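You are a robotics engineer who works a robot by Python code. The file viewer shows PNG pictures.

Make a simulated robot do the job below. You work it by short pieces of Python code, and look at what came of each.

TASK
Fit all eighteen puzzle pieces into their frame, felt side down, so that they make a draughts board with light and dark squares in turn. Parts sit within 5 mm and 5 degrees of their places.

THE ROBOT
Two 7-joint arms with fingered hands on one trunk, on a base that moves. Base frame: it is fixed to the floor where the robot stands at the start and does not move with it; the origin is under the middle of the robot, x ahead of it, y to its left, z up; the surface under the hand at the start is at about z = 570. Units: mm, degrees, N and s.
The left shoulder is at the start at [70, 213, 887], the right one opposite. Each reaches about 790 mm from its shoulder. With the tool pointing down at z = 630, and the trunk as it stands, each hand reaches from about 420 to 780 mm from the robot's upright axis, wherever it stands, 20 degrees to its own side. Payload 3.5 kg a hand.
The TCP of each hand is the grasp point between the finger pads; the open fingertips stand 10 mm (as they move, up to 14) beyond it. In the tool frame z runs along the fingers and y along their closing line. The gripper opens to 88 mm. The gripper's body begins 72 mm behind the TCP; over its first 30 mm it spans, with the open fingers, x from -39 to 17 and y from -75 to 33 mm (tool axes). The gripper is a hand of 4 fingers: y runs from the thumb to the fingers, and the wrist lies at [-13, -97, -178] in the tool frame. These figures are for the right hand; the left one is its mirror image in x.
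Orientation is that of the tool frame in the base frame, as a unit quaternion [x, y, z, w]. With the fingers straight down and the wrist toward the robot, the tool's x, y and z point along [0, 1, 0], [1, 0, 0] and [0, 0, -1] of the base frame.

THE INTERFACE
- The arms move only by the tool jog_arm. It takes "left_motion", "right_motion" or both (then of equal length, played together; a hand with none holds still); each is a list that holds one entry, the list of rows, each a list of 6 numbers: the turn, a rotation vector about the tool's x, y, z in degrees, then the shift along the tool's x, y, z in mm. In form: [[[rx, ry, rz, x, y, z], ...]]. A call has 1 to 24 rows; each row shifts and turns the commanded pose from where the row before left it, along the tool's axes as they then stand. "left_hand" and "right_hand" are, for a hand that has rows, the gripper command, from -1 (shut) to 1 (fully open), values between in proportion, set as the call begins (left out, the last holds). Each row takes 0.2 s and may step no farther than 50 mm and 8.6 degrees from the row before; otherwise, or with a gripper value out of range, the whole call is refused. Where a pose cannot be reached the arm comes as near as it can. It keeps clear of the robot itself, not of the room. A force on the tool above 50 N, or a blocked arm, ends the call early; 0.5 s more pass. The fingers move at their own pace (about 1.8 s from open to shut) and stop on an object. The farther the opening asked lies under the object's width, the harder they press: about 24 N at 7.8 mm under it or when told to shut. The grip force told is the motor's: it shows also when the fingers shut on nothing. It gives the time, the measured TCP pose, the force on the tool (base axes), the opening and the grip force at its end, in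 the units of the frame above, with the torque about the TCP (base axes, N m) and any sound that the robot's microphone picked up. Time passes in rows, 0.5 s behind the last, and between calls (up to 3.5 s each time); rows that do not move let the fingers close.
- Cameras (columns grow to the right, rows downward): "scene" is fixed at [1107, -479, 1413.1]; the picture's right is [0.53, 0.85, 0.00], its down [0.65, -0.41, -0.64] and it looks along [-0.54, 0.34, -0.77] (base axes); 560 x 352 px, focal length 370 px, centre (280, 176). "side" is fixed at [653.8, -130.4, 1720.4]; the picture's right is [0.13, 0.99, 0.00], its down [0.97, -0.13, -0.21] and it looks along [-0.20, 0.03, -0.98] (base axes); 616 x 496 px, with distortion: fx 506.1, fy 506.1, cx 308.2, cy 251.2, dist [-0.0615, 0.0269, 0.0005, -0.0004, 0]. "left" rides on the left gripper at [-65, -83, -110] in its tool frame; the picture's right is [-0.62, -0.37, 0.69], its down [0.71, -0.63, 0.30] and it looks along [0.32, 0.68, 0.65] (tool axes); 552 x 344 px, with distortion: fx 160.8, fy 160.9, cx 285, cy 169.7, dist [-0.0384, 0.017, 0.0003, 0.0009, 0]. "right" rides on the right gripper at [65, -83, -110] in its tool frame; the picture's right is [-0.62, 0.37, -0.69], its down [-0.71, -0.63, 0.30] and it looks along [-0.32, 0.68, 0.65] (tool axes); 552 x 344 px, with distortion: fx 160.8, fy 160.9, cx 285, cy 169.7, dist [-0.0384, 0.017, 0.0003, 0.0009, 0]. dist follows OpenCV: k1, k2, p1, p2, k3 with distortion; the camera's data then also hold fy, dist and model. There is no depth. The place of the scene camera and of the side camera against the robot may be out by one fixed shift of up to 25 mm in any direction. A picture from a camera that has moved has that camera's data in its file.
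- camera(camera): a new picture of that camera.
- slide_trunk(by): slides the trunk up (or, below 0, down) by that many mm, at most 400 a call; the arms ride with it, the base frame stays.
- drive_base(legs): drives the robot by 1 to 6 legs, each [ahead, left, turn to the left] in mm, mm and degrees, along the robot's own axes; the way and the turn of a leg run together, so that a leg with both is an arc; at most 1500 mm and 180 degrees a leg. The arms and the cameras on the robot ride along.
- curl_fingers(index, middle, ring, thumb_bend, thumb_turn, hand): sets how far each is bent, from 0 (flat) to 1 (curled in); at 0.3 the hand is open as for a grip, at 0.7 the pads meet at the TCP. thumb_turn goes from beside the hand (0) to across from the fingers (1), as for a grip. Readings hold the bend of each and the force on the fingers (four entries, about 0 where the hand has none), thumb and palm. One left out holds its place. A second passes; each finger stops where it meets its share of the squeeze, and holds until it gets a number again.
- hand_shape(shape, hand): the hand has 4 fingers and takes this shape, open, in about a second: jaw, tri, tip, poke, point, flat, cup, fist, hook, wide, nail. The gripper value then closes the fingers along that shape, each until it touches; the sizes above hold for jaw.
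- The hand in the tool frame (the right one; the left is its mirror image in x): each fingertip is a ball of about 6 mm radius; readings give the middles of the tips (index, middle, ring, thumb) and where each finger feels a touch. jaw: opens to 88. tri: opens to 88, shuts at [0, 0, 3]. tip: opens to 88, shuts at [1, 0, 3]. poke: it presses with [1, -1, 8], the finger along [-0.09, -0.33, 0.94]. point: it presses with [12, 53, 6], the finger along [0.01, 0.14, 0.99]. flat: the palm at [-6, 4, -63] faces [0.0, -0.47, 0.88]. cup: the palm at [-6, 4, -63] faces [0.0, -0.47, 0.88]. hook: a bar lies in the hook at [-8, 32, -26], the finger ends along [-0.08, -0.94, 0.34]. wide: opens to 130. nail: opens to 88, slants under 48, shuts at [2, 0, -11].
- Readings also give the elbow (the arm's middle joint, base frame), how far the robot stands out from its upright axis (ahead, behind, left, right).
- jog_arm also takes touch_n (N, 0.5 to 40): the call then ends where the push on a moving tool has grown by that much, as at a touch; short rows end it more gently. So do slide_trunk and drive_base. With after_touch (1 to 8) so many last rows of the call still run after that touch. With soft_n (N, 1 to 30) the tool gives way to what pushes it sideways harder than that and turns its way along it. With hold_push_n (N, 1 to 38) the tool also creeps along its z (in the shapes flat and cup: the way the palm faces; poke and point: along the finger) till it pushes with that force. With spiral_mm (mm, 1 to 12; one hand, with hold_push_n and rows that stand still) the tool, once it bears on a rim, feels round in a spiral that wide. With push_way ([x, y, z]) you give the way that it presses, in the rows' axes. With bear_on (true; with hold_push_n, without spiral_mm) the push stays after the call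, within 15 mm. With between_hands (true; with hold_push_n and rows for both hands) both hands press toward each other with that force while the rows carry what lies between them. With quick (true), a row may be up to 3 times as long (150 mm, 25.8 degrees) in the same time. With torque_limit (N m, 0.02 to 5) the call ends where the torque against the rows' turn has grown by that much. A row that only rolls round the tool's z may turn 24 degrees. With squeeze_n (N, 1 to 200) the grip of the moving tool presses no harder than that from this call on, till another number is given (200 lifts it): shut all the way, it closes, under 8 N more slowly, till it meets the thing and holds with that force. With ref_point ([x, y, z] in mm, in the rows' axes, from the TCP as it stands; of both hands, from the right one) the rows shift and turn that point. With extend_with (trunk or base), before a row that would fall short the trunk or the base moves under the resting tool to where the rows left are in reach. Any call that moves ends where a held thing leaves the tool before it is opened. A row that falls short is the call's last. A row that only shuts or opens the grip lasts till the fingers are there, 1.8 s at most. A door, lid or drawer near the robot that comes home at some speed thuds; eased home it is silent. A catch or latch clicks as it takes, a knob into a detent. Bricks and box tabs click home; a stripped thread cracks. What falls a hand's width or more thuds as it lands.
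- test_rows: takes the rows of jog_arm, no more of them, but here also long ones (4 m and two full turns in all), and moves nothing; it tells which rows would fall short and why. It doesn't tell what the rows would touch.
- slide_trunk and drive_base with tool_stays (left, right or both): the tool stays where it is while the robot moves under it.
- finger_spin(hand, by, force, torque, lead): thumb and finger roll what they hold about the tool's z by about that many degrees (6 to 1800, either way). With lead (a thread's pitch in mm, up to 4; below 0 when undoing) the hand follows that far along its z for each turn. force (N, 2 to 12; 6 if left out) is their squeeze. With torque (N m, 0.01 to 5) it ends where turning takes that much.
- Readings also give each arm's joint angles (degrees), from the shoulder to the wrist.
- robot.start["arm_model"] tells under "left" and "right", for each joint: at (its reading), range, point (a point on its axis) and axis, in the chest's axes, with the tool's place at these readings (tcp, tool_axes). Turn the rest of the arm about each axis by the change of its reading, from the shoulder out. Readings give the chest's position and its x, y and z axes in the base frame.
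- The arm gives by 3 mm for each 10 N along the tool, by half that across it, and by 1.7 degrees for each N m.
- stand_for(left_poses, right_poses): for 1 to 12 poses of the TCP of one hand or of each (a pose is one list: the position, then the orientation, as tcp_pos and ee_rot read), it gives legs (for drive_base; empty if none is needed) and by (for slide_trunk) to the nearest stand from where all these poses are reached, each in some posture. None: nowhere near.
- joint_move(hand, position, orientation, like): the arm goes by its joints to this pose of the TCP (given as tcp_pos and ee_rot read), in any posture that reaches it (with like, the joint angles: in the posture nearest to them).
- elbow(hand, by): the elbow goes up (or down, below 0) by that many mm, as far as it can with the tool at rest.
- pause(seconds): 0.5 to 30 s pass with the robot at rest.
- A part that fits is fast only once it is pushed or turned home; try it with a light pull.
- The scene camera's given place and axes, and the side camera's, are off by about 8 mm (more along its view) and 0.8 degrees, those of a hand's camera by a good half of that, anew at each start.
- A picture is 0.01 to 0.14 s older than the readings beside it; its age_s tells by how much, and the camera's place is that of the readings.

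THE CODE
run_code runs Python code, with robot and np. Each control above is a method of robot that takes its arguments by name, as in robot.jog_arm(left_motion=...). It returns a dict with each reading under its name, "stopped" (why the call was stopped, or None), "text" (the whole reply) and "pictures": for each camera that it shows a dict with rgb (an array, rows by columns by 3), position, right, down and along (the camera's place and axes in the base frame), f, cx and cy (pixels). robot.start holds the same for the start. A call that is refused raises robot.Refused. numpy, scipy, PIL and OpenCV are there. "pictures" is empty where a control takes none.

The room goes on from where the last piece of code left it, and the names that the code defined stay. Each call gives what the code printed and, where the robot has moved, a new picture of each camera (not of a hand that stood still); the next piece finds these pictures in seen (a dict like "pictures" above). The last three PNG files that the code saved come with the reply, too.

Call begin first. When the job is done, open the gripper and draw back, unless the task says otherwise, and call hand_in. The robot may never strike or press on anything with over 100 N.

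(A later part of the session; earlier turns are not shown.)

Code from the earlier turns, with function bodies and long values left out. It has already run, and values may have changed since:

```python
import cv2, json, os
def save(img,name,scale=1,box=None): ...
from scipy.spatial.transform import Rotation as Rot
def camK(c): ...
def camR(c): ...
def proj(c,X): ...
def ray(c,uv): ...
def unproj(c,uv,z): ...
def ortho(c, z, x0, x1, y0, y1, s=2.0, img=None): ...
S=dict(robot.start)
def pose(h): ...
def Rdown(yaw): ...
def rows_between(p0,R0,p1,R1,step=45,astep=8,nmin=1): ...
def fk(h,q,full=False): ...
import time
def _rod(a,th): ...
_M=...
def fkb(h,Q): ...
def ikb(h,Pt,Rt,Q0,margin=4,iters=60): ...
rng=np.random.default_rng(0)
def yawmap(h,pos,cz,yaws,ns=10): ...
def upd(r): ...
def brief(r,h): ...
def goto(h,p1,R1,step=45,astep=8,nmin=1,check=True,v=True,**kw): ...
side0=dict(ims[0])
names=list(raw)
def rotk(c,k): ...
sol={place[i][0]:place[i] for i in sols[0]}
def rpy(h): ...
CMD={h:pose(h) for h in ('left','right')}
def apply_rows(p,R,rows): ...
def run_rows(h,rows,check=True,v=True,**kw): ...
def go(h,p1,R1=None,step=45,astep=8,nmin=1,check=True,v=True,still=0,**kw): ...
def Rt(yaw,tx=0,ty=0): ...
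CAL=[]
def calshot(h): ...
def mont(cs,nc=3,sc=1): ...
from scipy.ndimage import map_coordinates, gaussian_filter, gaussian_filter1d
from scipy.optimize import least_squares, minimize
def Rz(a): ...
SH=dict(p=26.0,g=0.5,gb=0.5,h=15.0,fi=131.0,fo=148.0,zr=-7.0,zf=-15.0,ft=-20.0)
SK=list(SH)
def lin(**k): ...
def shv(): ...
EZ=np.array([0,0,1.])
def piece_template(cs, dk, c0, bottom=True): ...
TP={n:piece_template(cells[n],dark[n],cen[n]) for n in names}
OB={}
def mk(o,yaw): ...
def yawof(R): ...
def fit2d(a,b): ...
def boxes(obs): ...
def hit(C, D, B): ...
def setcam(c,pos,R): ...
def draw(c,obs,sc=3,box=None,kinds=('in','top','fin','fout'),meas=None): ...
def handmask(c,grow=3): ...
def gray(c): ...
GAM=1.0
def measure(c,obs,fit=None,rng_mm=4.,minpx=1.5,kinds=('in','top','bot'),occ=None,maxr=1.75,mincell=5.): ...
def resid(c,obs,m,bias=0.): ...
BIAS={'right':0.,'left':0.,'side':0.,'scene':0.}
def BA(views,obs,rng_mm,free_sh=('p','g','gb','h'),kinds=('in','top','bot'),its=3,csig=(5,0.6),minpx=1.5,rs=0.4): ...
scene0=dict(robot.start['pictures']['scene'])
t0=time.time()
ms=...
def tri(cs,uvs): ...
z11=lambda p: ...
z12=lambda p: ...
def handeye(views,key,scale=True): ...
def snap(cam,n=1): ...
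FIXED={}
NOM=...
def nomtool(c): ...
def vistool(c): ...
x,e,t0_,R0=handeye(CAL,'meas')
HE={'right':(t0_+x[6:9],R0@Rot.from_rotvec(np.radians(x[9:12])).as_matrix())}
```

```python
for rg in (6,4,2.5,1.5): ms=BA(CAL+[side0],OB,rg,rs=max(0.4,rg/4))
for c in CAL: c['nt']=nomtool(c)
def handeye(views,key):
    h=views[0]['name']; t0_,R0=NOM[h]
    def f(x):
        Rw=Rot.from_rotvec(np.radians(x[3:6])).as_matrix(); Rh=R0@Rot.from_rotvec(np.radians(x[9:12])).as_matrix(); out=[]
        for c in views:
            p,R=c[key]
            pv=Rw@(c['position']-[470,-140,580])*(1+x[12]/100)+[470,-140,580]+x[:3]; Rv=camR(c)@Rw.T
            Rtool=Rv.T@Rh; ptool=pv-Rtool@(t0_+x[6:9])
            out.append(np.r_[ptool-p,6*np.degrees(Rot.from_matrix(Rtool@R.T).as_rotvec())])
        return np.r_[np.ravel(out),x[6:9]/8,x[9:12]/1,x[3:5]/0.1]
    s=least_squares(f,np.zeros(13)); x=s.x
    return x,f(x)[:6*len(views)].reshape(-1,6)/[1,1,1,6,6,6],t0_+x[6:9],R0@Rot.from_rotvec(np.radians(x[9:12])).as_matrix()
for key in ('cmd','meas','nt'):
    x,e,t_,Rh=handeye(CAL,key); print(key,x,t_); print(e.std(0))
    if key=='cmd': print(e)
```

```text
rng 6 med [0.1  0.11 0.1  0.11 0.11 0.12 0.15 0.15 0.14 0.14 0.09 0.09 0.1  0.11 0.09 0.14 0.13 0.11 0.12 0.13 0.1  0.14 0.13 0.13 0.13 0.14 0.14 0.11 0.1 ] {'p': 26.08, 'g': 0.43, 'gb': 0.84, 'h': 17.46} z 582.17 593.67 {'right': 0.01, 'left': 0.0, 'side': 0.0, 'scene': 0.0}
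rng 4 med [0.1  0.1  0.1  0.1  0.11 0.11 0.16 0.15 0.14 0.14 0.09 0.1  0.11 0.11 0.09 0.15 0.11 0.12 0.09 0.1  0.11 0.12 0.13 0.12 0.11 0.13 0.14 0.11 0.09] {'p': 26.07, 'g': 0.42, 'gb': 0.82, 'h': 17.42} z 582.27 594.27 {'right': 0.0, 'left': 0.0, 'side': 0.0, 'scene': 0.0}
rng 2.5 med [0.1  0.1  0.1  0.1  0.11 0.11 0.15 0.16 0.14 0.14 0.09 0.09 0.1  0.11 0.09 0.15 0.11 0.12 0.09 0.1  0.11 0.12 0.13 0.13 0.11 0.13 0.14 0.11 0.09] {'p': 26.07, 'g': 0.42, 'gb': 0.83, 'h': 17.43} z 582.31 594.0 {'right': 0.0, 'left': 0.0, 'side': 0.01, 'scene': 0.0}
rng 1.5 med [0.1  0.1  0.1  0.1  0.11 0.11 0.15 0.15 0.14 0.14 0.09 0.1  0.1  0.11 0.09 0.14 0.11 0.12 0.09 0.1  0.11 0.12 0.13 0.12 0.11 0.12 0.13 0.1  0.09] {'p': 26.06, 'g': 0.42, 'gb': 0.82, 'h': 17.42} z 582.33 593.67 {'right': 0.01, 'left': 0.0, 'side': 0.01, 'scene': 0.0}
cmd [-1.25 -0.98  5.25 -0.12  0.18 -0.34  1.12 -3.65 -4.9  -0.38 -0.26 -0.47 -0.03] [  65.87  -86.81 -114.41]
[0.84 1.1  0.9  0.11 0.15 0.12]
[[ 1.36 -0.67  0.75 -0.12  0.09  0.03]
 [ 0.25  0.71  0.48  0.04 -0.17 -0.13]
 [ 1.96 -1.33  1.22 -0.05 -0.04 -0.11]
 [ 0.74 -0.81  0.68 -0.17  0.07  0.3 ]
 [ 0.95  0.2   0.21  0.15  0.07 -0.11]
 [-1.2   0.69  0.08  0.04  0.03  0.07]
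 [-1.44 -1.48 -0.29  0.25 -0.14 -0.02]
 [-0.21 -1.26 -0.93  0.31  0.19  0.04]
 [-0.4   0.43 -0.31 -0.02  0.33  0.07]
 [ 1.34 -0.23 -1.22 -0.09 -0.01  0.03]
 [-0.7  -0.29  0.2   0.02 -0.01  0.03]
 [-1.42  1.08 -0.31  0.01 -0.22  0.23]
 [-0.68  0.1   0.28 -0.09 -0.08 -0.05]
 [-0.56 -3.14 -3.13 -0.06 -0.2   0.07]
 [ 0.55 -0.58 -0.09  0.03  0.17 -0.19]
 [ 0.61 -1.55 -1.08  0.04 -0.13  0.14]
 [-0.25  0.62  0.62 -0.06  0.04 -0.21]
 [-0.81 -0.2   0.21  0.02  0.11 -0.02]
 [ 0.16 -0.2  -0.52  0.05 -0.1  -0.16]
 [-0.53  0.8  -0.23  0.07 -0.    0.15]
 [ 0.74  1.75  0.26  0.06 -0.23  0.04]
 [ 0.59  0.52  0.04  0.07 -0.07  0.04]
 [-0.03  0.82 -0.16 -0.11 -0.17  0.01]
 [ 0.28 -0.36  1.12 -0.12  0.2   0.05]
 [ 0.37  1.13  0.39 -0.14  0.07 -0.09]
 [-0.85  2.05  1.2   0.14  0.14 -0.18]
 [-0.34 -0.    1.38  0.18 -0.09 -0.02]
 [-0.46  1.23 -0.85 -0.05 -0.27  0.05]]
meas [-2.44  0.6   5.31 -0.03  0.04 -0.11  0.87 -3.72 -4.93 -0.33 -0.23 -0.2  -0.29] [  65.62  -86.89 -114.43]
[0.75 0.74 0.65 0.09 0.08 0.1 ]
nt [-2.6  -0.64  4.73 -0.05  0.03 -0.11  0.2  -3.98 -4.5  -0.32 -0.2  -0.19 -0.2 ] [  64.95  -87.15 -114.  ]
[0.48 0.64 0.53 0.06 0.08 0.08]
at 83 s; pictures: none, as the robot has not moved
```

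```python
def avgtool(c):
    p1,R1=nomtool(c); p2,R2=c['meas']
    return 0.6*p1+0.4*p2, Rot.from_matrix([R1,R2]).mean([0.6,0.4]).as_matrix()
for c in CAL: c['av']=avgtool(c)
x,e,t_,Rh=handeye(CAL,'av'); print(x,e.std(0))
HE['right']=(t_,Rh)
s=26.0/SH['p']; Rw=Rz(x[5]); c0=np.array([470,-140,580.])
tr=lambda p:Rw@(p-c0)*s+c0+x[:3]
for c in CAL+[side0]: setcam(c,tr(c['position']),camR(c)@Rw.T)
for ob in OB.values(): ob['o']=tr(ob['o']); ob['R']=Rw@ob['R']
for k in SH: SH[k]*=s
def setprior(c):
    p,R=avgtool(c); t,Rh=HE[c['name']]; c['prior']=(p+R@t,Rh@R.T)
for c in CAL: setprior(c)
# frame start values
fr=OB['frame']; fr['R']=Rz(-5.8+x[5]); cc=tr(np.array([366.2,-13.05,592.7])); fr['o']=cc-fr['R']@[-117,117,0]
SH.update(fi=130.5,fo=148.5,zr=-7.0,ft=-28.,zf=-17.5)
print(fr)
K5=('in','top','bot','fin','fout')
for rg in (3,2,1.5,1.2): ms=BA(CAL+[side0],OB,rg,free_sh=('g','gb','h','fi','fo','zr'),kinds=K5,csig=(0.6,0.09),minpx=1.2,rs=0.3)
print(fr,yawof(fr['R']))
# per wall residual in mm
for kind in ('fin','fout'):
    for vi,(c,m) in enumerate(zip(CAL+[side0],ms)):
        r=resid(c,OB,m)[0]; k=(m['kind']==kind); L=(m['A']@shv()); out=[]
        for ax,sg in ((0,-1),(0,1),(1,-1),(1,1)):
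            kk=k&(L[:,ax]*sg>SH['f'+kind[1]]-0.5)
            out.append('%6.2f(%2d)'%(np.median(-r[kk]/m['sc'][kk]),kk.sum()) if kk.sum()>3 else ' '*10)
        print(kind,'%2d'%vi,*out)
save(draw(CAL[11],OB,6,(110,130,280,280)),'a.png'); save(draw(CAL[12],OB,6,(100,220,260,344)),'b.png');save(draw(side0,OB,7,(215,200,375,355)),'c.png')
```

```text
[-2.54 -0.14  4.96 -0.04  0.03 -0.11  0.47 -3.88 -4.67 -0.32 -0.21 -0.19 -0.24] [0.44 0.48 0.42 0.07 0.07 0.08]
{'o': array([ 468.49, -141.73,  597.63]), 'R': array([[ 0.99,  0.1 ,  0.  ],
       [-0.1 ,  0.99,  0.  ],
       [ 0.  ,  0.  ,  1.  ]])}
rng 3 med [0.1  0.1  0.09 0.11 0.1  0.1  0.11 0.15 0.11 0.13 0.1  0.11 0.11 0.09 0.09 0.14 0.1  0.12 0.09 0.11 0.09 0.11 0.13 0.12 0.1  0.13 0.15 0.1  0.11] {'g': 0.43, 'gb': 0.77, 'h': 17.35, 'fi': 130.56, 'fo': 147.68, 'zr': -9.07} z 587.32 599.27 {'right': 0.01, 'left': 0.0, 'side': 0.01, 'scene': 0.0}
rng 2 med [0.1  0.09 0.09 0.11 0.1  0.11 0.11 0.15 0.11 0.13 0.1  0.11 0.11 0.09 0.09 0.14 0.1  0.13 0.09 0.1  0.09 0.11 0.12 0.12 0.1  0.13 0.14 0.1  0.11] {'g': 0.43, 'gb': 0.78, 'h': 17.36, 'fi': 130.55, 'fo': 147.67, 'zr': -9.14} z 587.33 599.36 {'right': 0.01, 'left': 0.0, 'side': 0.01, 'scene': 0.0}
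rng 1.5 med [0.1  0.09 0.09 0.11 0.1  0.11 0.11 0.15 0.11 0.13 0.1  0.11 0.11 0.09 0.09 0.14 0.1  0.12 0.09 0.1  0.08 0.11 0.12 0.12 0.1  0.13 0.14 0.1  0.11] {'g': 0.43, 'gb': 0.78, 'h': 17.36, 'fi': 130.56, 'fo': 147.67, 'zr': -9.1} z 587.32 599.31 {'right': 0.01, 'left': 0.0, 'side': 0.01, 'scene': 0.0}
rng 1.2 med [0.1  0.09 0.09 0.11 0.1  0.11 0.11 0.15 0.11 0.13 0.1  0.11 0.11 0.09 0.08 0.14 0.1  0.12 0.09 0.1  0.09 0.11 0.12 0.12 0.1  0.13 0.14 0.1  0.11] {'g': 0.43, 'gb': 0.78, 'h': 17.36, 'fi': 130.56, 'fo': 147.67, 'zr': -9.09} z 587.32 599.3 {'right': 0.01, 'left': 0.0, 'side': 0.01, 'scene': 0.0}
{'o': array([ 467.91, -141.34,  599.3 ]), 'R': array([[ 1. ,  0.1,  0. ],
       [-0.1,  1. ,  0. ],
       [ 0. ,  0. ,  1. ]])} -5.6551542021876005
fin  0   0.10(12)   0.05(18)  -0.04(17)  -0.11(22)
fin  1             -0.03(14)  -0.02(13)  -0.05(21)
fin  2              0.04(16)  -0.01(10)  -0.07(14)
fin  3             -0.02(19)             -0.20(16)
fin  4             -0.05(24)  -0.04(12)           
fin  5             -0.03(17)   0.06(17)           
fin  6             -0.00( 6)   0.02(24)           
fin  7              0.16( 5)   0.09(23)           
fin  8              0.19(13)   0.14(19)           
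fin  9  -0.03(21)  -0.28(23)  -0.03(22)  -0.20(21)
fin 10   0.04(23)  -0.17( 4)  -0.00(21)  -0.31(23)
fin 11   0.54(12)  -0.52(11)   0.35( 9)  -0.20(11)
fin 12   0.37( 4)             -0.24(16)   0.06(17)
fin 13             -0.02(15)   0.04(13)  -0.07(20)
fin 14             -0.06(19)  -0.06(16)  -0.10(17)
fin 15             -0.02(24)  -0.06(15)  -0.16( 6)
fin 16             -0.06(24)              0.01(16)
fin 17  -0.07(14)  -0.01(17)             -0.46(22)
fin 18   0.03(21)   0.00(15)             -0.21(10)
fin 19  -0.00(23)  -0.38( 5)   0.09(24)  -0.31(23)
fin 20   0.03(19)   0.08(18)  -0.02(13)  -0.09(21)
fin 21             -0.10(17)   0.02(24)           
fin 22   0.06(10)   0.02(10)  -0.14(19)           
fin 23   0.11(13)   0.04( 4)  -0.15(21)           
fin 24   0.06( 4)   0.01(16)   0.07(24)           
fin 25                        -0.09( 5)           
fin 26                                            
fin 27             -0.03(24)   0.05( 7)           
fin 28   0.85(23)   0.48(24)   0.16(24)  -0.57(24)
fout  0              0.16( 4)  -0.06(14)   0.16(20)
fout  1              0.19( 4)  -0.09(12)   0.08(19)
fout  2             -0.72( 6)   0.03( 8)   0.10(13)
fout  3             -0.74( 5)              0.20(16)
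fout  4             -0.70(18)  -0.01( 9)           
fout  5                        -0.12(14)           
fout  6                        -0.03(24)           
fout  7                        -0.09(24)           
fout  8                        -0.04(19)           
fout  9   0.01(14)              0.19(21)   0.47(18)
fout 10  -0.10(21)             -0.03(12)   0.27(24)
fout 11  -0.14(11)                         0.18(15)
fout 12                         0.50(11)   0.18(24)
fout 13                        -0.12(10)   0.05(18)
fout 14              0.76( 7)   0.14(11)   0.04(14)
fout 15              0.50(11)   0.27( 9)           
fout 16              0.92(10)              0.04(15)
fout 17  -0.26(11)                         0.42(22)
fout 18  -0.16(20)                         0.57(11)
fout 19  -0.12(23)              0.06(19)   0.38(24)
fout 20  -0.04(14)              0.01(12)   0.06(19)
fout 21                        -0.11(21)           
fout 22   0.15(10)  -0.52( 9)  -0.23(11)           
fout 23   0.17(13)             -0.09(18)           
fout 24                        -0.07(21)           
fout 25                        -0.02( 7)           
fout 26                        -0.11( 9)           
fout 27                        -0.07( 5)           
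fout 28  -0.16(24)  -0.22(24)   0.28(24)   0.47(24)
at 83 s; pictures: a.png, b.png, c.png
```

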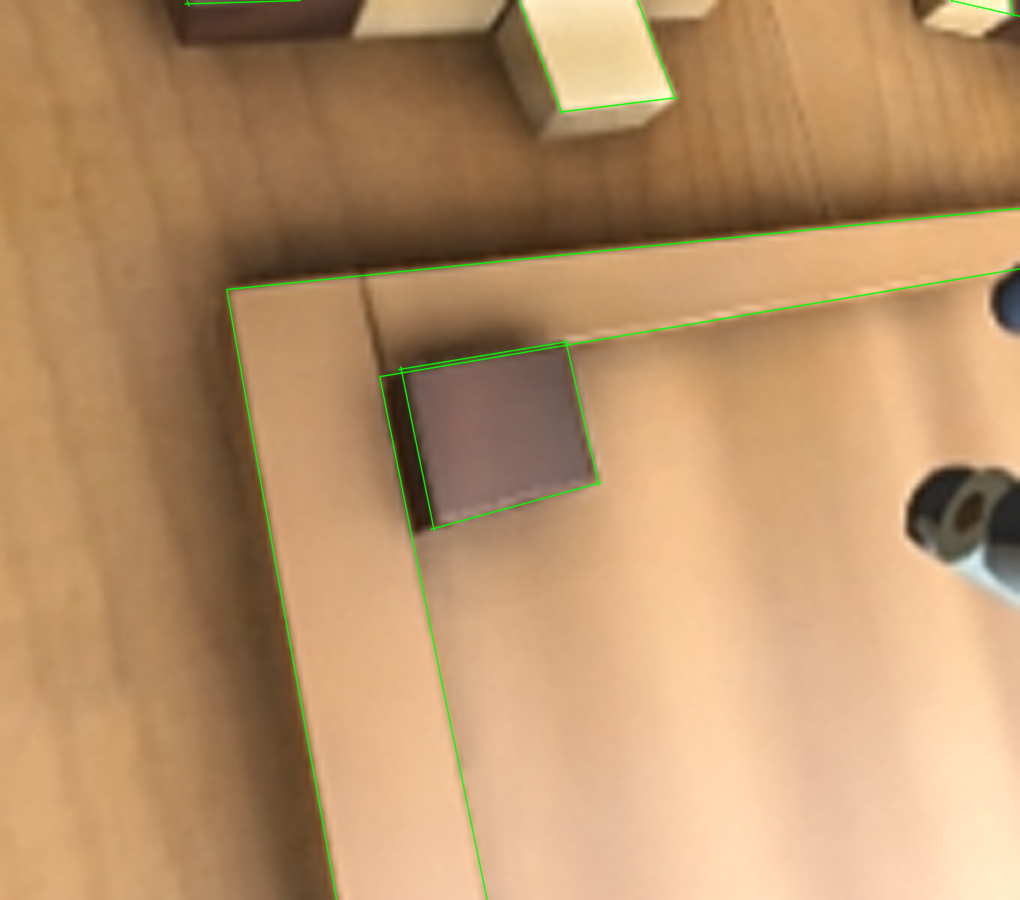

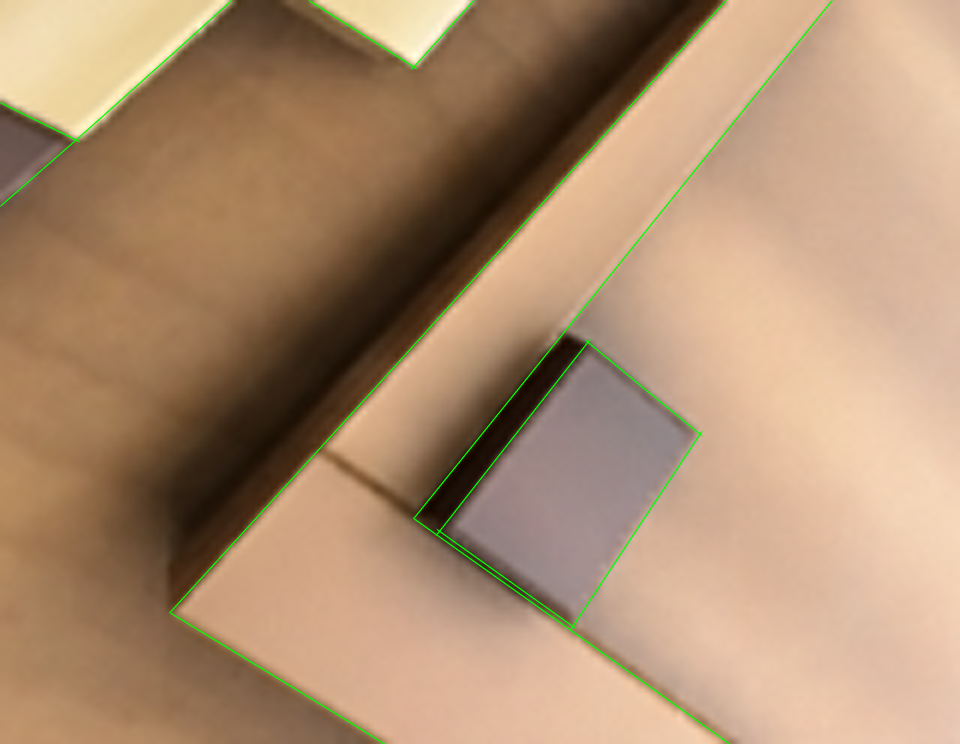

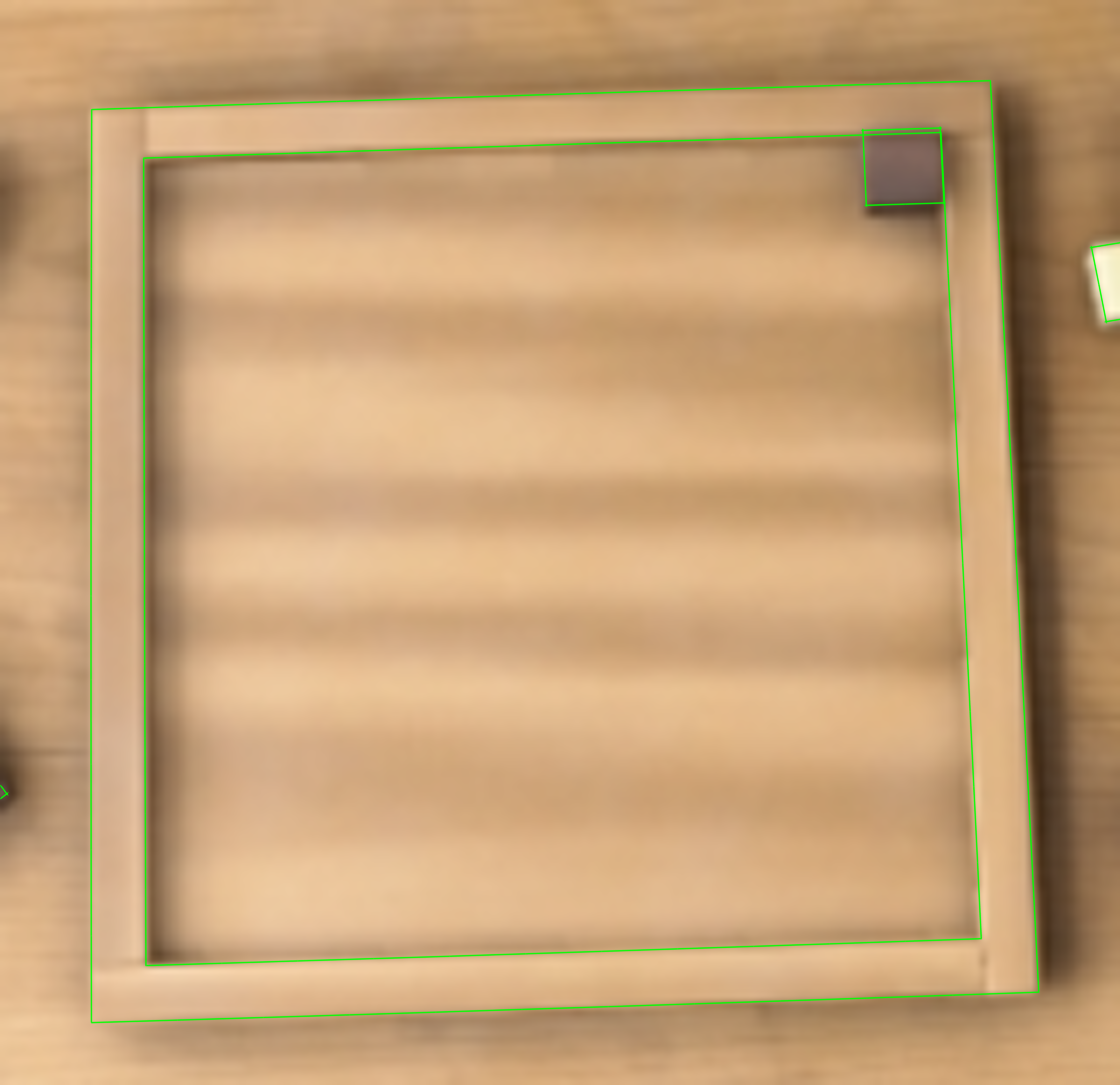

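```python
FIXED['side']=(side0['position'].copy(),camR(side0)); print(side0['position'])
PP=26.0
def bcell(n): return (sol[n][4]-4.5)*PP      # cell centres in board coordinates
def dist_cells(pt,cs,half=PP/2-0.4):
    d=np.maximum(np.abs(np.asarray(cs)-pt)-half,0); return np.hypot(d[:,0],d[:,1]).min()
def seg_clear(p0,p1,cs): return min(dist_cells(p0+(p1-p0)*t,cs) for t in (0,.5,1))
FS=7.75
def grasps(n):
    cs=bcell(n); com=cs.mean(0); out=[]; S_={tuple(c) for c in sol[n][4]}
    def run_at(u,t):
        # runs of cells along u at lateral coordinate t : list of (lo,hi)
        v=np.array([-u[1],u[0]]); k=np.abs(cs@v-t)<=PP/2+1e-6; a=sorted(set(np.round(cs[k]@u,3))); R=[]
        for x in a:
            if R and abs(x-PP/2-R[-1][1])<.1: R[-1][1]=x+PP/2
            else: R.append([x-PP/2,x+PP/2])
        return R
    for ui,u in enumerate(np.array([[1,0],[0,1],[-1,0],[0,-1.]])):
        v=np.array([-u[1],u[0]])
        for t in np.arange(np.floor((cs@v).min()-13),(cs@v).max()+13,1.):
            for lo,hi in run_at(u,t):
                if hi-lo>53: continue
                if not all(any(abs(r[0]-lo)<.1 for r in run_at(u,t+d)) for d in (-7,7)): continue
                if not all(any(abs(r[1]-hi)<.1 for r in run_at(u,t+d)) for d in (-FS-3,-FS,FS,FS+3)): continue
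                tips=[((lo-6)*u+t*v,-u),((hi+6)*u+(t-FS)*v,u),((hi+6)*u+(t+FS)*v,u)]
                if min(seg_clear(p+d*3,p+d*6,cs) for p,d in tips)<7.7: continue
                blk=frozenset(m for m in names if m!=n and min(seg_clear(p,p+d*4,bcell(m)) for p,d in tips)<7.3)
                if min(seg_clear(p,p+d*4,[[-117,117]]) for p,d in tips)<7.3: blk=blk|{'#'}
                ctr=(lo+hi)/2*u+t*v; off=com-ctr
                out.append(dict(ui=ui,c=ctr,w=hi-lo-0.8,blk=blk,lat=off@v,lon=off@u,tips=tips))
    return out
GR={n:grasps(n) for n in names}
def gcost(g): return (abs(g['lat'])/20)**2+0.3*(abs(g['lon'])/20)**2
for n in names:
    best={}
    for g in GR[n]:
        k=(g['ui'],g['blk'],round(g['w']))
        if k not in best or gcost(g)<gcost(best[k]): best[k]=g
    GR[n]=sorted(best.values(),key=gcost)
    print(n,' | '.join('%d w%d (%.0f,%.0f) %s'%(g['ui']*90,g['w'],g['lat'],g['lon'],','.join(sorted(g['blk']))) for g in GR[n] if gcost(g)<2.5))
```

```text
[ 650.53 -127.77 1708.57]
V 0 w25 (5,-16) Z2 | 90 w25 (-5,-16) L,Z2 | 180 w25 (-13,16) Z2 | 270 w25 (13,16) L,Z2
Y1 180 w51 (-4,8) W | 0 w51 (8,-8) K,W | 180 w25 (11,-5) T | 0 w51 (12,-8) W | 0 w25 (-19,5) T | 180 w25 (-31,-5) W
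W 0 w51 (-11,-13) M,Y1 | 180 w51 (-11,-13) Y3 | 0 w51 (-12,-13) M,S,Y1 | 90 w51 (24,-26) K,T,Y3 | 270 w51 (24,-26) Y1 | 90 w51 (25,-26) K,S,T,Y3 | 90 w51 (28,-26) K,S,Y3
Z1 0 w25 (-3,0) L,Q | 180 w25 (-3,0) L,Q | 0 w51 (-20,13) L,Q | 180 w51 (-20,13) Q,Z2 | 0 w51 (24,-13) Q,V,Z2 | 180 w51 (24,-13) L,Q | 90 w25 (-21,-26) Q | 270 w25 (-21,-26) F,L | 0 w51 (25,-13) F,Q,V,Z2 | 180 w51 (-25,13) F,Q,Z2 | 0 w51 (28,-13) F,Q,Z2
T 0 w25 (13,0) K,Y1 | 180 w25 (-13,0) K,Y1 | 90 w25 (21,-16) K,R | 90 w25 (-21,-16) R,Y1
F 90 w25 (4,-9) S,Z1 | 90 w25 (8,-9) S,Z1,Z2 | 90 w51 (-11,4) S,Z1 | 270 w51 (15,-4) S,Z1 | 90 w51 (-16,4) Q,S,Z1 | 0 w25 (12,-35) S,Z2 | 0 w25 (16,-35) A,S,Z2 | 90 w51 (29,4) A,Z1,Z2
Q 90 w51 (0,-9) K | 270 w51 (3,9) K,R | 90 w51 (-7,-9) K,R | 180 w51 (17,-13) R,Z1 | 90 w51 (-20,-9) R | 270 w51 (-24,-17) F,K,Z1 | 270 w51 (28,9) R | 0 w25 (25,-26) K,Z1 | 270 w51 (-28,-17) F,Z1
S 90 w25 (0,0) F,K,M | 270 w25 (0,0) F,K,M | 270 w25 (7,0) K,M | 270 w25 (-7,0) F,M | 90 w25 (-15,0) K,M | 0 w25 (-21,-39) A,F | 180 w25 (-21,-39) K,M,W
A 0 w51 (4,-4) H | 90 w51 (-4,-4) H,Z2 | 90 w51 (-8,-4) F,H,Z2 | 0 w25 (30,-17) H | 90 w25 (-30,-17) F,H,Z2
K 0 w25 (-20,-4) F,Q,T | 180 w25 (20,4) F,R,T | 270 w51 (20,-22) S,T,W | 270 w51 (21,-22) S,T,W,Y1 | 0 w25 (-24,-4) F,Q,R,T | 180 w25 (24,4) F,Q,R,T | 270 w25 (-25,-9) F,S | 270 w51 (24,-22) T,W,Y1
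Y2 270 w51 (4,8) H | 90 w51 (-8,-8) H | 270 w25 (-11,-5) H | 90 w25 (19,5) H | 270 w25 (31,-5) X
R 180 w51 (4,-9) Q | 0 w51 (-12,9) Q | 270 w51 (17,-4) #,T | 270 w25 (-25,-17) Q,T | 0 w25 (-30,-4) #,Q | 270 w25 (-29,-17) K,Q,T
L 90 w25 (-0,-5) V | 270 w25 (0,5) V | 180 w25 (-16,-31) V,Z1 | 90 w51 (-25,8) Z1 | 270 w51 (29,-8) Z1,Z2
Y3 270 w51 (4,8) W | 90 w51 (-8,-8) M,W | 270 w25 (-11,-5) M | 90 w51 (-12,-8) W | 90 w25 (19,5) M,X | 270 w25 (-23,-5) M,X | 270 w25 (31,-5) W
H 270 w51 (-11,-9) A,Y2 | 90 w51 (-11,-17) A,Y2 | 90 w51 (-12,-17) A,S,Y2 | 270 w51 (16,17) A,X,Y2 | 0 w51 (20,-26) Y2
Z2 0 w25 (-3,0) F,V | 180 w25 (-3,0) F,V | 0 w51 (-20,13) V,Z1 | 180 w51 (-20,13) F | 0 w51 (24,-13) F | 180 w51 (24,-13) F,V,Z1 | 90 w25 (-21,-26) F,V | 270 w25 (-21,-26) A,V | 180 w51 (25,-13) F,L,V,Z1 | 180 w51 (-25,13) A,F | 90 w25 (-25,-26) F,L,V | 180 w51 (28,-13) L,V,Z1
M 90 w51 (-0,-4) S,X | 180 w51 (-7,-17) W,X | 180 w51 (-8,-17) W,X,Y3 | 90 w25 (17,-17) S,X | 270 w25 (-25,17) H,S,X | 90 w25 (29,-17) H,S,X | 270 w51 (28,-22) S,Y3
X
at 83 s; pictures: none, as the robot has not moved
```

```python
import inspect
def grasps(n,wmax=79):
    cs=bcell(n); com=cs.mean(0); out=[]
    def run_at(u,t):
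        v=np.array([-u[1],u[0]]); k=np.abs(cs@v-t)<=PP/2+1e-6; a=sorted(set(np.round(cs[k]@u,3))); R=[]
        for x in a:
            if R and abs(x-PP/2-R[-1][1])<.1: R[-1][1]=x+PP/2
            else: R.append([x-PP/2,x+PP/2])
        return R
    for ui,u in enumerate(np.array([[1,0],[0,1],[-1,0],[0,-1.]])):
        v=np.array([-u[1],u[0]])
        for t in np.arange(np.floor((cs@v).min()-13),(cs@v).max()+13,1.):
            for lo,hi in run_at(u,t):
                if hi-lo>wmax: continue
                if not all(any(abs(r[0]-lo)<.1 for r in run_at(u,t+d)) for d in (-7,7)): continue
                if not all(any(abs(r[1]-hi)<.1 for r in run_at(u,t+d)) for d in (-FS-3,-FS,FS,FS+3)): continue
                tips=[((lo-6)*u+t*v,-u),((hi+6)*u+(t-FS)*v,u),((hi+6)*u+(t+FS)*v,u)]
                if min(seg_clear(p+d*3,p+d*6,cs) for p,d in tips)<7.7: continue
                blk=frozenset(m for m in names if m!=n and min(seg_clear(p,p+d*4,bcell(m)) for p,d in tips)<7.3)
                if min(seg_clear(p,p+d*4,[[-117,117]]) for p,d in tips)<7.3: blk=blk|{'#'}
                ctr=(lo+hi)/2*u+t*v; off=com-ctr
                mar=max(d for d in (0,1,2,3,4,5) if all(any(abs(r[1]-hi)<.1 for r in run_at(u,t+e)) for e in (-FS-d,FS+d)))
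                out.append(dict(ui=ui,c=ctr,w=hi-lo-0.8,blk=blk,lat=off@v,lon=off@u,tips=tips,mar=mar))
    return out
def gcost(g): return (abs(g['lat'])/20)**2+0.3*(abs(g['lon'])/20)**2+0.15*(5-g['mar'])+(0.5 if g['w']>60 else 0)
for n in names:
    best={}
    for g in grasps(n):
        k=(g['ui'],g['blk'],round(g['w']))
        if k not in best or gcost(g)<gcost(best[k]): best[k]=g
    GR[n]=[g for g in sorted(best.values(),key=gcost) if gcost(g)<3]
def goal(n):
    fr=OB['frame']; return dict(o=fr['o']+fr['R']@np.r_[bcell(n).mean(0),0],R=fr['R']@Rz(90*sol[n][1]))
def wrap(a): return (a+180)%360-180
def gpose(n,g,ob):
    # tool position (at the piece's top) and yaw for grip g when the piece lies at ob
    Rb=ob['R']@Rz(-90*sol[n][1]); p=ob['o']+Rb@np.r_[g['c']-bcell(n).mean(0),0]
    return p,wrap(yawof(Rb)+90*g['ui'])
def reach(h,poses,stand,ns=8,margin=7):
    m=_M[h]; n=len(poses)
    Q0=m['rg'][:,0]+rng.random((n*ns,7))*(m['rg'][:,1]-m['rg'][:,0]); Q0[::ns]=m['at']
    Rt_=np.repeat(np.array([Rdown(y) for p,y in poses]),ns,0); Pt=np.repeat(np.array([p for p,y in poses]),ns,0)-np.array(stand)-[2.8,-1.9,0]
    Q,ok,pt=ikb(h,Pt,Rt_,Q0,margin,40); ok&=Q[:,3]>20
    return ok.reshape(n,ns).any(1)
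stands=[(0,0,990),(0,0,920),(0,-140,990),(0,-140,920),(90,0,920),(90,-140,920),(90,-280,920),(0,-280,960)]
RIGHT=names[:10]
t0=time.time()
for n in names:
    h='right' if n in RIGHT else 'left'
    pk=[gpose(n,g,OB[n]) for g in GR[n]]; pl=[gpose(n,g,goal(n)) for g in GR[n]]
    rs=np.array([reach(h,pk+pl,s_) for s_ in stands]); k=len(pk)
    print(n,h,OB[n]['o'][:2].round(),goal(n)['o'][:2].round())
    for i,g in enumerate(GR[n]):
        print('   %d: u%3d w%d lat%4.0f lon%4.0f m%d c%.1f  pick %4.0f %s place %4.0f %s  %s'%(i,g['ui']*90,g['w'],g['lat'],g['lon'],g['mar'],gcost(g),pk[i][1],''.join('#' if x else '.' for x in rs[:,i]),pl[i][1],''.join('#' if x else '.' for x in rs[:,k+i]),','.join(sorted(g['blk']))))
print(time.time()-t0)
```

```text
ick  -74 ....#... place  -96 ##..#...  F,M
A right [ 714. -218.] [ 564. -181.]
   0: u  0 w51 lat   4 lon  -4 m5 c0.0  pick   13 .#.####. place   -6 ########  H
   1: u 90 w51 lat  -4 lon  -4 m5 c0.0  pick  103 ........ place   84 ########  H,Z2
   2: u 90 w51 lat  -8 lon  -4 m5 c0.2  pick  103 ........ place   84 ########  F,H,Z2
   3: u 90 w77 lat  11 lon   9 m5 c0.9  pick  103 ........ place   84 ########  H,Z2
   4: u  0 w77 lat -11 lon   9 m5 c0.9  pick   13 ##.####. place   -6 ######.#  S
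   5: u180 w77 lat  17 lon  -9 m5 c1.3  pick -167 ........ place  174 ....##..  M,S
   6: u270 w77 lat -17 lon  -9 m5 c1.3  pick  -77 ....#... place  -96 #...#...  H,Z2
   7: u180 w77 lat  19 lon  -9 m3 c1.8  pick -167 ........ place  174 ....##..  S
   8: u  0 w25 lat  30 lon -17 m5 c2.4  pick   13 ....###. place   -6 ########  H
   9: u 90 w25 lat -30 lon -17 m5 c2.4  pick  103 ........ place   84 ########  F,H,Z2
K right [ 717. -110.] [ 427. -116.]
   0: u  0 w77 lat   9 lon  -4 m5 c0.7  pick   90 ........ place   -6 ####...#  F,S,T
   1: u180 w77 lat  -9 lon   4 m5 c0.7  pick  -90 ........ place  174 ##.###..  F,T
   2: u 90 w77 lat   4 lon -17 m5 c0.8  pick  180 ........ place   84 ########  Q,S
   3: u270 w77 lat  -7 lon  17 m5 c0.9  pick   -0 ##..##.. place  -96 ....#...  Q,S
   4: u  0 w77 lat   7 lon  -4 m3 c0.9  pick   90 ........ place   -6 ####...#  F,T
   5: u  0 w25 lat -20 lon  -4 m5 c1.0  pick   90 ....##.. place   -6 ####...#  F,Q,T
   6: u180 w25 lat  20 lon   4 m5 c1.0  pick  -90 ....#... place  174 ##..##..  F,R,T
   7: u  0 w25 lat -24 lon  -4 m5 c1.5  pick   90 ....##.. place   -6 ####....  F,Q,R,T
   8: u180 w25 lat  24 lon   4 m5 c1.5  pick  -90 ....#... place  174 ##..##..  F,Q,R,T
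   9: u270 w51 lat  22 lon -22 m5 c1.5  pick   -0 ....##.. place  -96 ##..#...  S,T,W,Y1
   10: u270 w51 lat  20 lon -22 m3 c1.6  pick   -0 ....##.. place  -96 ##..#...  S,T,W
   11: u270 w25 lat -25 lon  -9 m5 c1.7  pick   -0 ....##.. place  -96 ##..#...  F,S
   12: u270 w51 lat  24 lon -22 m3 c2.1  pick   -0 ....##.. place  -96 ##..#...  T,W,Y1
   13: u180 w25 lat -30 lon -22 m5 c2.6  pick  -90 ........ place  174 ######..  S,T
Y2 left [396.  78.] [ 532. -260.]
   0: u270 w51 lat   4 lon   8 m5 c0.1  pick   92 ..##.### place  -96 ..##.###  H
   1: u270 w25 lat -11 lon  -5 m5 c0.3  pick   92 ..##.### place  -96 ...#.###  H
   2: u 90 w51 lat -10 lon  -8 m5 c0.3  pick  -88 ######## place   84 ........  H
   3: u 90 w25 lat  19 lon   5 m5 c0.9  pick  -88 ######## place   84 ........  H
   4: u270 w25 lat  31 lon  -5 m5 c2.5  pick   92 ..###### place  -96 ..##.###  X
R left [412. 178.] [381. -50.]
   0: u180 w51 lat   4 lon  -9 m5 c0.1  pick -109 ######## place  174 ..##.###  Q
   1: u  0 w51 lat -12 lon   9 m5 c0.4  pick   71 #####.## place   -6 ####...#  Q
   2: u270 w77 lat  -0 lon   9 m5 c0.6  pick  -19 ####.### place  -96 ########  T
   3: u 90 w77 lat   4 lon  -9 m5 c0.6  pick  161 ######## place   84 ..##.#.#  T
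   4: u270 w51 lat  17 lon  -4 m5 c0.7  pick  -19 ####..## place  -96 ########  #,T
   5: u180 w77 lat -11 lon   4 m5 c0.8  pick -109 ######## place  174 ..######  K
   6: u  0 w77 lat  17 lon  -4 m5 c1.3  pick   71 ######## place   -6 ####...#  K,Q
   7: u  0 w77 lat  19 lon  -4 m3 c1.7  pick   71 ######## place   -6 ####...#  K
   8: u270 w25 lat -25 lon -17 m5 c1.8  pick  -19 ####.### place  -96 ########  Q,T
   9: u  0 w25 lat -30 lon  -4 m5 c2.2  pick   71 ####..## place   -6 ####...#  #,Q
   10: u270 w25 lat -29 lon -17 m5 c2.4  pick  -19 ####.### place  -96 ########  K,Q,T
L left [425. 273.] [549. -37.]
   0: u 90 w25 lat  -0 lon  -5 m5 c0.0  pick -102 #######. place   84 .....###  V
   1: u270 w25 lat   0 lon   5 m5 c0.0  pick   78 ######## place  -96 ########  V
   2: u180 w25 lat -16 lon -31 m5 c1.4  pick  -12 ######## place  174 ...#.###  V,Z1
   3: u 90 w51 lat -25 lon   8 m5 c1.6  pick -102 #######. place   84 .....###  Z1
   4: u270 w51 lat  30 lon  -8 m4 c2.5  pick   78 ######## place  -96 ########  Z1,Z2
Y3 left [572.  66.] [ 403. -247.]
   0: u270 w51 lat   4 lon   8 m5 c0.1  pick   79 ..##.### place  -96 .#######  W
   1: u270 w25 lat -11 lon  -5 m5 c0.3  pick   79 ..##.### place  -96 ..######  M
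   2: u 90 w51 lat -10 lon  -8 m5 c0.3  pick -101 ##.####. place   84 ........  M,W
   3: u 90 w51 lat -12 lon  -8 m3 c0.7  pick -101 .#.####. place   84 ........  W
   4: u 90 w25 lat  19 lon   5 m5 c0.9  pick -101 #######. place   84 ........  M,X
   5: u270 w25 lat -23 lon  -5 m5 c1.3  pick   79 ..##.### place  -96 ..######  M,X
   6: u270 w25 lat  31 lon  -5 m5 c2.5  pick   79 ...#.### place  -96 .#######  W
H left [559. 149.] [ 539. -218.]
   0: u270 w51 lat -13 lon  -9 m5 c0.5  pick  -84 #######. place  -96 ..##.###  A,Y2
   1: u 90 w51 lat -13 lon -17 m5 c0.6  pick   96 #.###### place   84 ........  A,S,Y2
   2: u180 w77 lat   4 lon -13 m5 c0.7  pick -174 ....###. place  174 ......#.  A,M,X
   3: u 90 w51 lat -11 lon -17 m3 c0.8  pick   96 ..###### place   84 ........  A,Y2
   4: u270 w51 lat  16 lon  17 m5 c0.9  pick  -84 #######. place  -96 ..######  A,X,Y2
   5: u180 w77 lat   2 lon -13 m3 c0.9  pick -174 ....###. place  174 ......#.  A,X
   6: u  0 w51 lat  22 lon -26 m5 c1.7  pick    6 ######## place   -6 ..##.###  Y2
   7: u270 w25 lat  34 lon   4 m5 c2.9  pick  -84 ######## place  -96 ..######  M,X,Y2
Z2 left [569. 273.] [ 562. -111.]
   0: u  0 w25 lat  -3 lon   0 m5 c0.0  pick  -11 ######## place   -6 ########  F,V
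   1: u180 w25 lat  -3 lon   0 m5 c0.0  pick  169 ....##.. place  174 ......#.  F,V
   2: u 90 w77 lat   0 lon   0 m5 c0.5  pick   79 ######## place   84 ......##  A,V
   3: u270 w77 lat   0 lon   0 m5 c0.5  pick -101 .#..##.. place  -96 .#######  A,V
   4: u  0 w51 lat -20 lon  13 m5 c1.1  pick  -11 #######. place   -6 ########  V,Z1
   5: u180 w51 lat -20 lon  13 m5 c1.1  pick  169 ....##.. place  174 .....##.  F
   6: u 90 w25 lat -21 lon -26 m5 c1.6  pick   79 ######## place   84 ......##  F,V
   7: u270 w25 lat -21 lon -26 m5 c1.6  pick -101 .#..##.. place  -96 ..######  A,V
   8: u180 w51 lat -25 lon  13 m5 c1.7  pick  169 ....##.. place  174 ......#.  A,F
   9: u  0 w51 lat  26 lon -13 m5 c1.8  pick  -11 ######## place   -6 ########  F
   10: u180 w51 lat  26 lon -13 m5 c1.8  pick  169 ....##.. place  174 .....##.  F,L,V,Z1
   11: u180 w51 lat  24 lon -13 m3 c1.9  pick  169 ....##.. place  174 .....##.  F,V,Z1
   12: u 90 w25 lat -25 lon -26 m5 c2.1  pick   79 ######## place   84 ..#...##  F,L,V
   13: u180 w51 lat  28 lon -13 m3 c2.4  pick  169 ....##.. place  174 .....##.  L,V,Z1
M left [727. 117.] [ 454. -197.]
   0: u 90 w51 lat  -0 lon  -4 m5 c0.0  pick   63 ....###. place   84 ......#.  S,X
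   1: u180 w51 lat  -9 lon -17 m5 c0.4  pick  153 ........ place  174 ......##  W,X,Y3
   2: u180 w51 lat  -7 lon -17 m3 c0.6  pick  153 ........ place  174 ......##  W,X
   3: u 90 w25 lat  17 lon -17 m5 c0.9  pick   63 .....##. place   84 ......#.  S,X
   4: u  0 w77 lat -17 lon -22 m5 c1.6  pick  -27 ....###. place   -6 ########  A,H,S
   5: u  0 w77 lat -15 lon -22 m3 c1.7  pick  -27 ....###. place   -6 ########  H,S
   6: u270 w25 lat -25 lon  17 m5 c1.7  pick -117 ........ place  -96 .#######  H,S,X
   7: u 90 w25 lat  29 lon -17 m5 c2.3  pick   63 .....##. place   84 ......#.  H,S,X
   8: u270 w51 lat  30 lon -22 m5 c2.7  pick -117 ........ place  -96 ########  S,Y3
   9: u180 w25 lat -30 lon -30 m5 c2.9  pick  153 ........ place  174 ......##  W,X,Y3
X left [743. 236.] [ 472. -233.]
   0: u  0 w77 lat   0 lon   0 m5 c0.5  pick   -9 ....##.. place   -6 ..##.###  H,M,Y2
   1: u 90 w77 lat   0 lon   0 m5 c0.5  pick   81 ....#... place   84 ........  M
   2: u180 w77 lat   0 lon   0 m5 c0.5  pick  171 ........ place  174 ......##  M,Y2,Y3
   3: u270 w77 lat   0 lon   0 m5 c0.5  pick  -99 ........ place  -96 ..######  M
   4: u  0 w77 lat   2 lon   0 m3 c0.8  pick   -9 ....##.. place   -6 ..##.###  M,Y2
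   5: u180 w77 lat   2 lon   0 m3 c0.8  pick  171 ........ place  174 ......##  M,Y2
38.44905924797058
at 83 s; pictures: none, as the robot has not moved
```

```python
def joint_fit(c,obs,free={},use=None,rngs=(3,1.5,1.0),csig=(0.5,0.08),kinds=K5,occ=None,v=False,minpx=1.2,its=2,maxr=1.75):
    """camera pose (with prior) and the poses of the objects in free {name:(sig xyz, sig rot xyz)} from one view"""
    fn=list(free); NP=6+6*len(fn); pri={n:(obs[n]['o'].copy(),obs[n]['R'].copy()) for n in fn}
    for rg in rngs:
        m=measure(c,obs,use,rg,minpx,kinds,occ,maxr)
        if m is None: return None
        rs=max(0.25,rg/5)
        for it in range(its):
            r,G_,X,O,Ro=resid(c,obs,m); J=np.zeros((len(r),NP))
            J[:,:3]=-G_; J[:,3:6]=-np.cross(X-c['position'],G_)*np.pi/180
            p0,R0=c['prior']; e=np.zeros(NP); wv=np.zeros(NP)
            e[:6]=np.r_[c['position']-p0,np.degrees(Rot.from_matrix(camR(c).T@R0).as_rotvec())]; wv[:6]=1/np.repeat(csig,3)**2
            for j,n in enumerate(fn):
                k=m['on']==n; s=slice(6+6*j,12+6*j)
                J[k,s]=np.c_[G_[k],np.cross(X[k]-O[k],G_[k])*np.pi/180]
                e[s]=np.r_[obs[n]['o']-pri[n][0],np.degrees(Rot.from_matrix(obs[n]['R']@pri[n][1].T).as_rotvec())]; wv[s]=1/np.array(free[n],float)**2
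            w2=m['w']**2/(1+(r*m['w']/rs)**2)/0.2**2
            Hh=J.T@(J*w2[:,None])+np.diag(wv); d=-np.linalg.solve(Hh,J.T@(r*w2)+wv*e)
            setcam(c,c['position']+d[:3],camR(c)@Rot.from_rotvec(np.radians(d[3:6])).as_matrix().T)
            for j,n in enumerate(fn):
                dd=d[6+6*j:12+6*j]; obs[n]['o']=obs[n]['o']+dd[:3]; obs[n]['R']=Rot.from_rotvec(np.radians(dd[3:])).as_matrix()@obs[n]['R']
    r=resid(c,obs,m)[0]; m['r']=r; m['cov']=np.linalg.inv(Hh); m['sd']=np.sqrt(np.diag(m['cov']))
    if v:
        print(' fit n',len(r),'med',np.median(np.abs(r)).round(2),'cam sd',m['sd'][:6],'d',c['position']-c['prior'][0])
        for j,n in enumerate(fn): print('   ',n,(m['on']==n).sum(),np.median(np.abs(r[m['on']==n])).round(2) if (m['on']==n).any() else None,m['sd'][6+6*j:12+6*j])
    return m
def ypr(R): return Rot.from_matrix(R).as_euler('zyx',degrees=True)
def where(h,v=False):
    c=snap(h); m=joint_fit(c,OB,v=v); return c,vistool(c)
go('right',[480,-240,640],Rdown(-20),still=4,v=False)
c,(p0,R0)=where('right',True); pc0=CMD['right'][0].copy(); print(p0-pc0)
for d in ([0,0,0],[0,0,0],[.3,0,0],[.3,0,0],[0,.3,0],[0,.3,0],[-.6,0,0],[0,-.6,0],[0,0,-5],[0,0,-10],[0,0,-10],[1,0,0],[0,0,25]):
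    go('right',CMD['right'][0]+d,still=2,v=False,check=False)
    c,(p,R)=where('right'); print(CMD['right'][0]-pc0,'err',p-p0-(CMD['right'][0]-pc0),np.degrees(Rot.from_matrix(R@R0.T).as_rotvec()),S['right_joint angles'])
```

```text
fit n 212 med 0.13 cam sd [0.17 0.17 0.13 0.03 0.03 0.02] d [ 0.02 -0.45 -0.13]
[-1.23  3.54 -1.16]
[0. 0. 0.] err [ 0.25  0.05 -0.  ] [ 0.02 -0.02  0.06] [117.1, 7.0, 9.7, 116.2, 24.5, 33.8, 21.6]
[0. 0. 0.] err [ 0.23  0.04 -0.06] [ 0.01 -0.02  0.05] [117.1, 7.0, 9.7, 116.2, 24.4, 33.8, 21.6]
[0.3 0.  0. ] err [-0.09  0.05 -0.04] [ 0.01 -0.02  0.05] [117.1, 7.0, 9.7, 116.2, 24.4, 33.8, 21.6]
[0.6 0.  0. ] err [-0.21 -0.36  0.48] [ 0.02 -0.01  0.06] [117.2, 7.1, 9.6, 116.2, 24.4, 33.7, 21.5]
[0.6 0.3 0. ] err [-0.19 -0.66  0.44] [ 0.03 -0.02  0.06] [117.2, 7.1, 9.6, 116.2, 24.4, 33.7, 21.5]
[0.6 0.6 0. ] err [-0.18 -0.96  0.41] [ 0.02 -0.02  0.06] [117.2, 7.1, 9.6, 116.2, 24.4, 33.7, 21.5]
[0.  0.6 0. ] err [ 0.41 -0.93  0.45] [ 0.02 -0.01  0.05] [117.2, 7.1, 9.6, 116.2, 24.4, 33.7, 21.5]
[0. 0. 0.] err [ 0.41 -0.35  0.43] [ 0.03 -0.02  0.06] [117.2, 7.1, 9.6, 116.2, 24.4, 33.7, 21.5]
[ 0.  0. -5.] err [ 0.14 -1.74  0.72] [ 0.01 -0.02  0.08] [116.3, 7.2, 9.4, 115.7, 24.0, 34.2, 21.3]
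[  0.   0. -15.] err [ 0.07 -1.12  0.27] [ 0.02 -0.01  0.05] [114.2, 7.0, 9.4, 114.3, 23.9, 35.0, 21.4]
[  0.   0. -25.] err [ 0.35 -0.74  0.68] [-0.01 -0.01  0.04] [112.4, 6.7, 9.3, 113.0, 23.7, 35.5, 21.4]
[  1.   0. -25.] err [ 0.15 -0.91  0.66] [-0.03 -0.06  0.06] [112.4, 6.8, 9.3, 112.8, 23.6, 35.4, 21.3]
[ 1.  0. -0.] err [ 0.25 -1.45  0.99] [ 0.01 -0.01  0.03] [117.3, 7.2, 9.4, 116.1, 24.1, 33.6, 21.2]
at 94 s; pictures: scene, right, side
```

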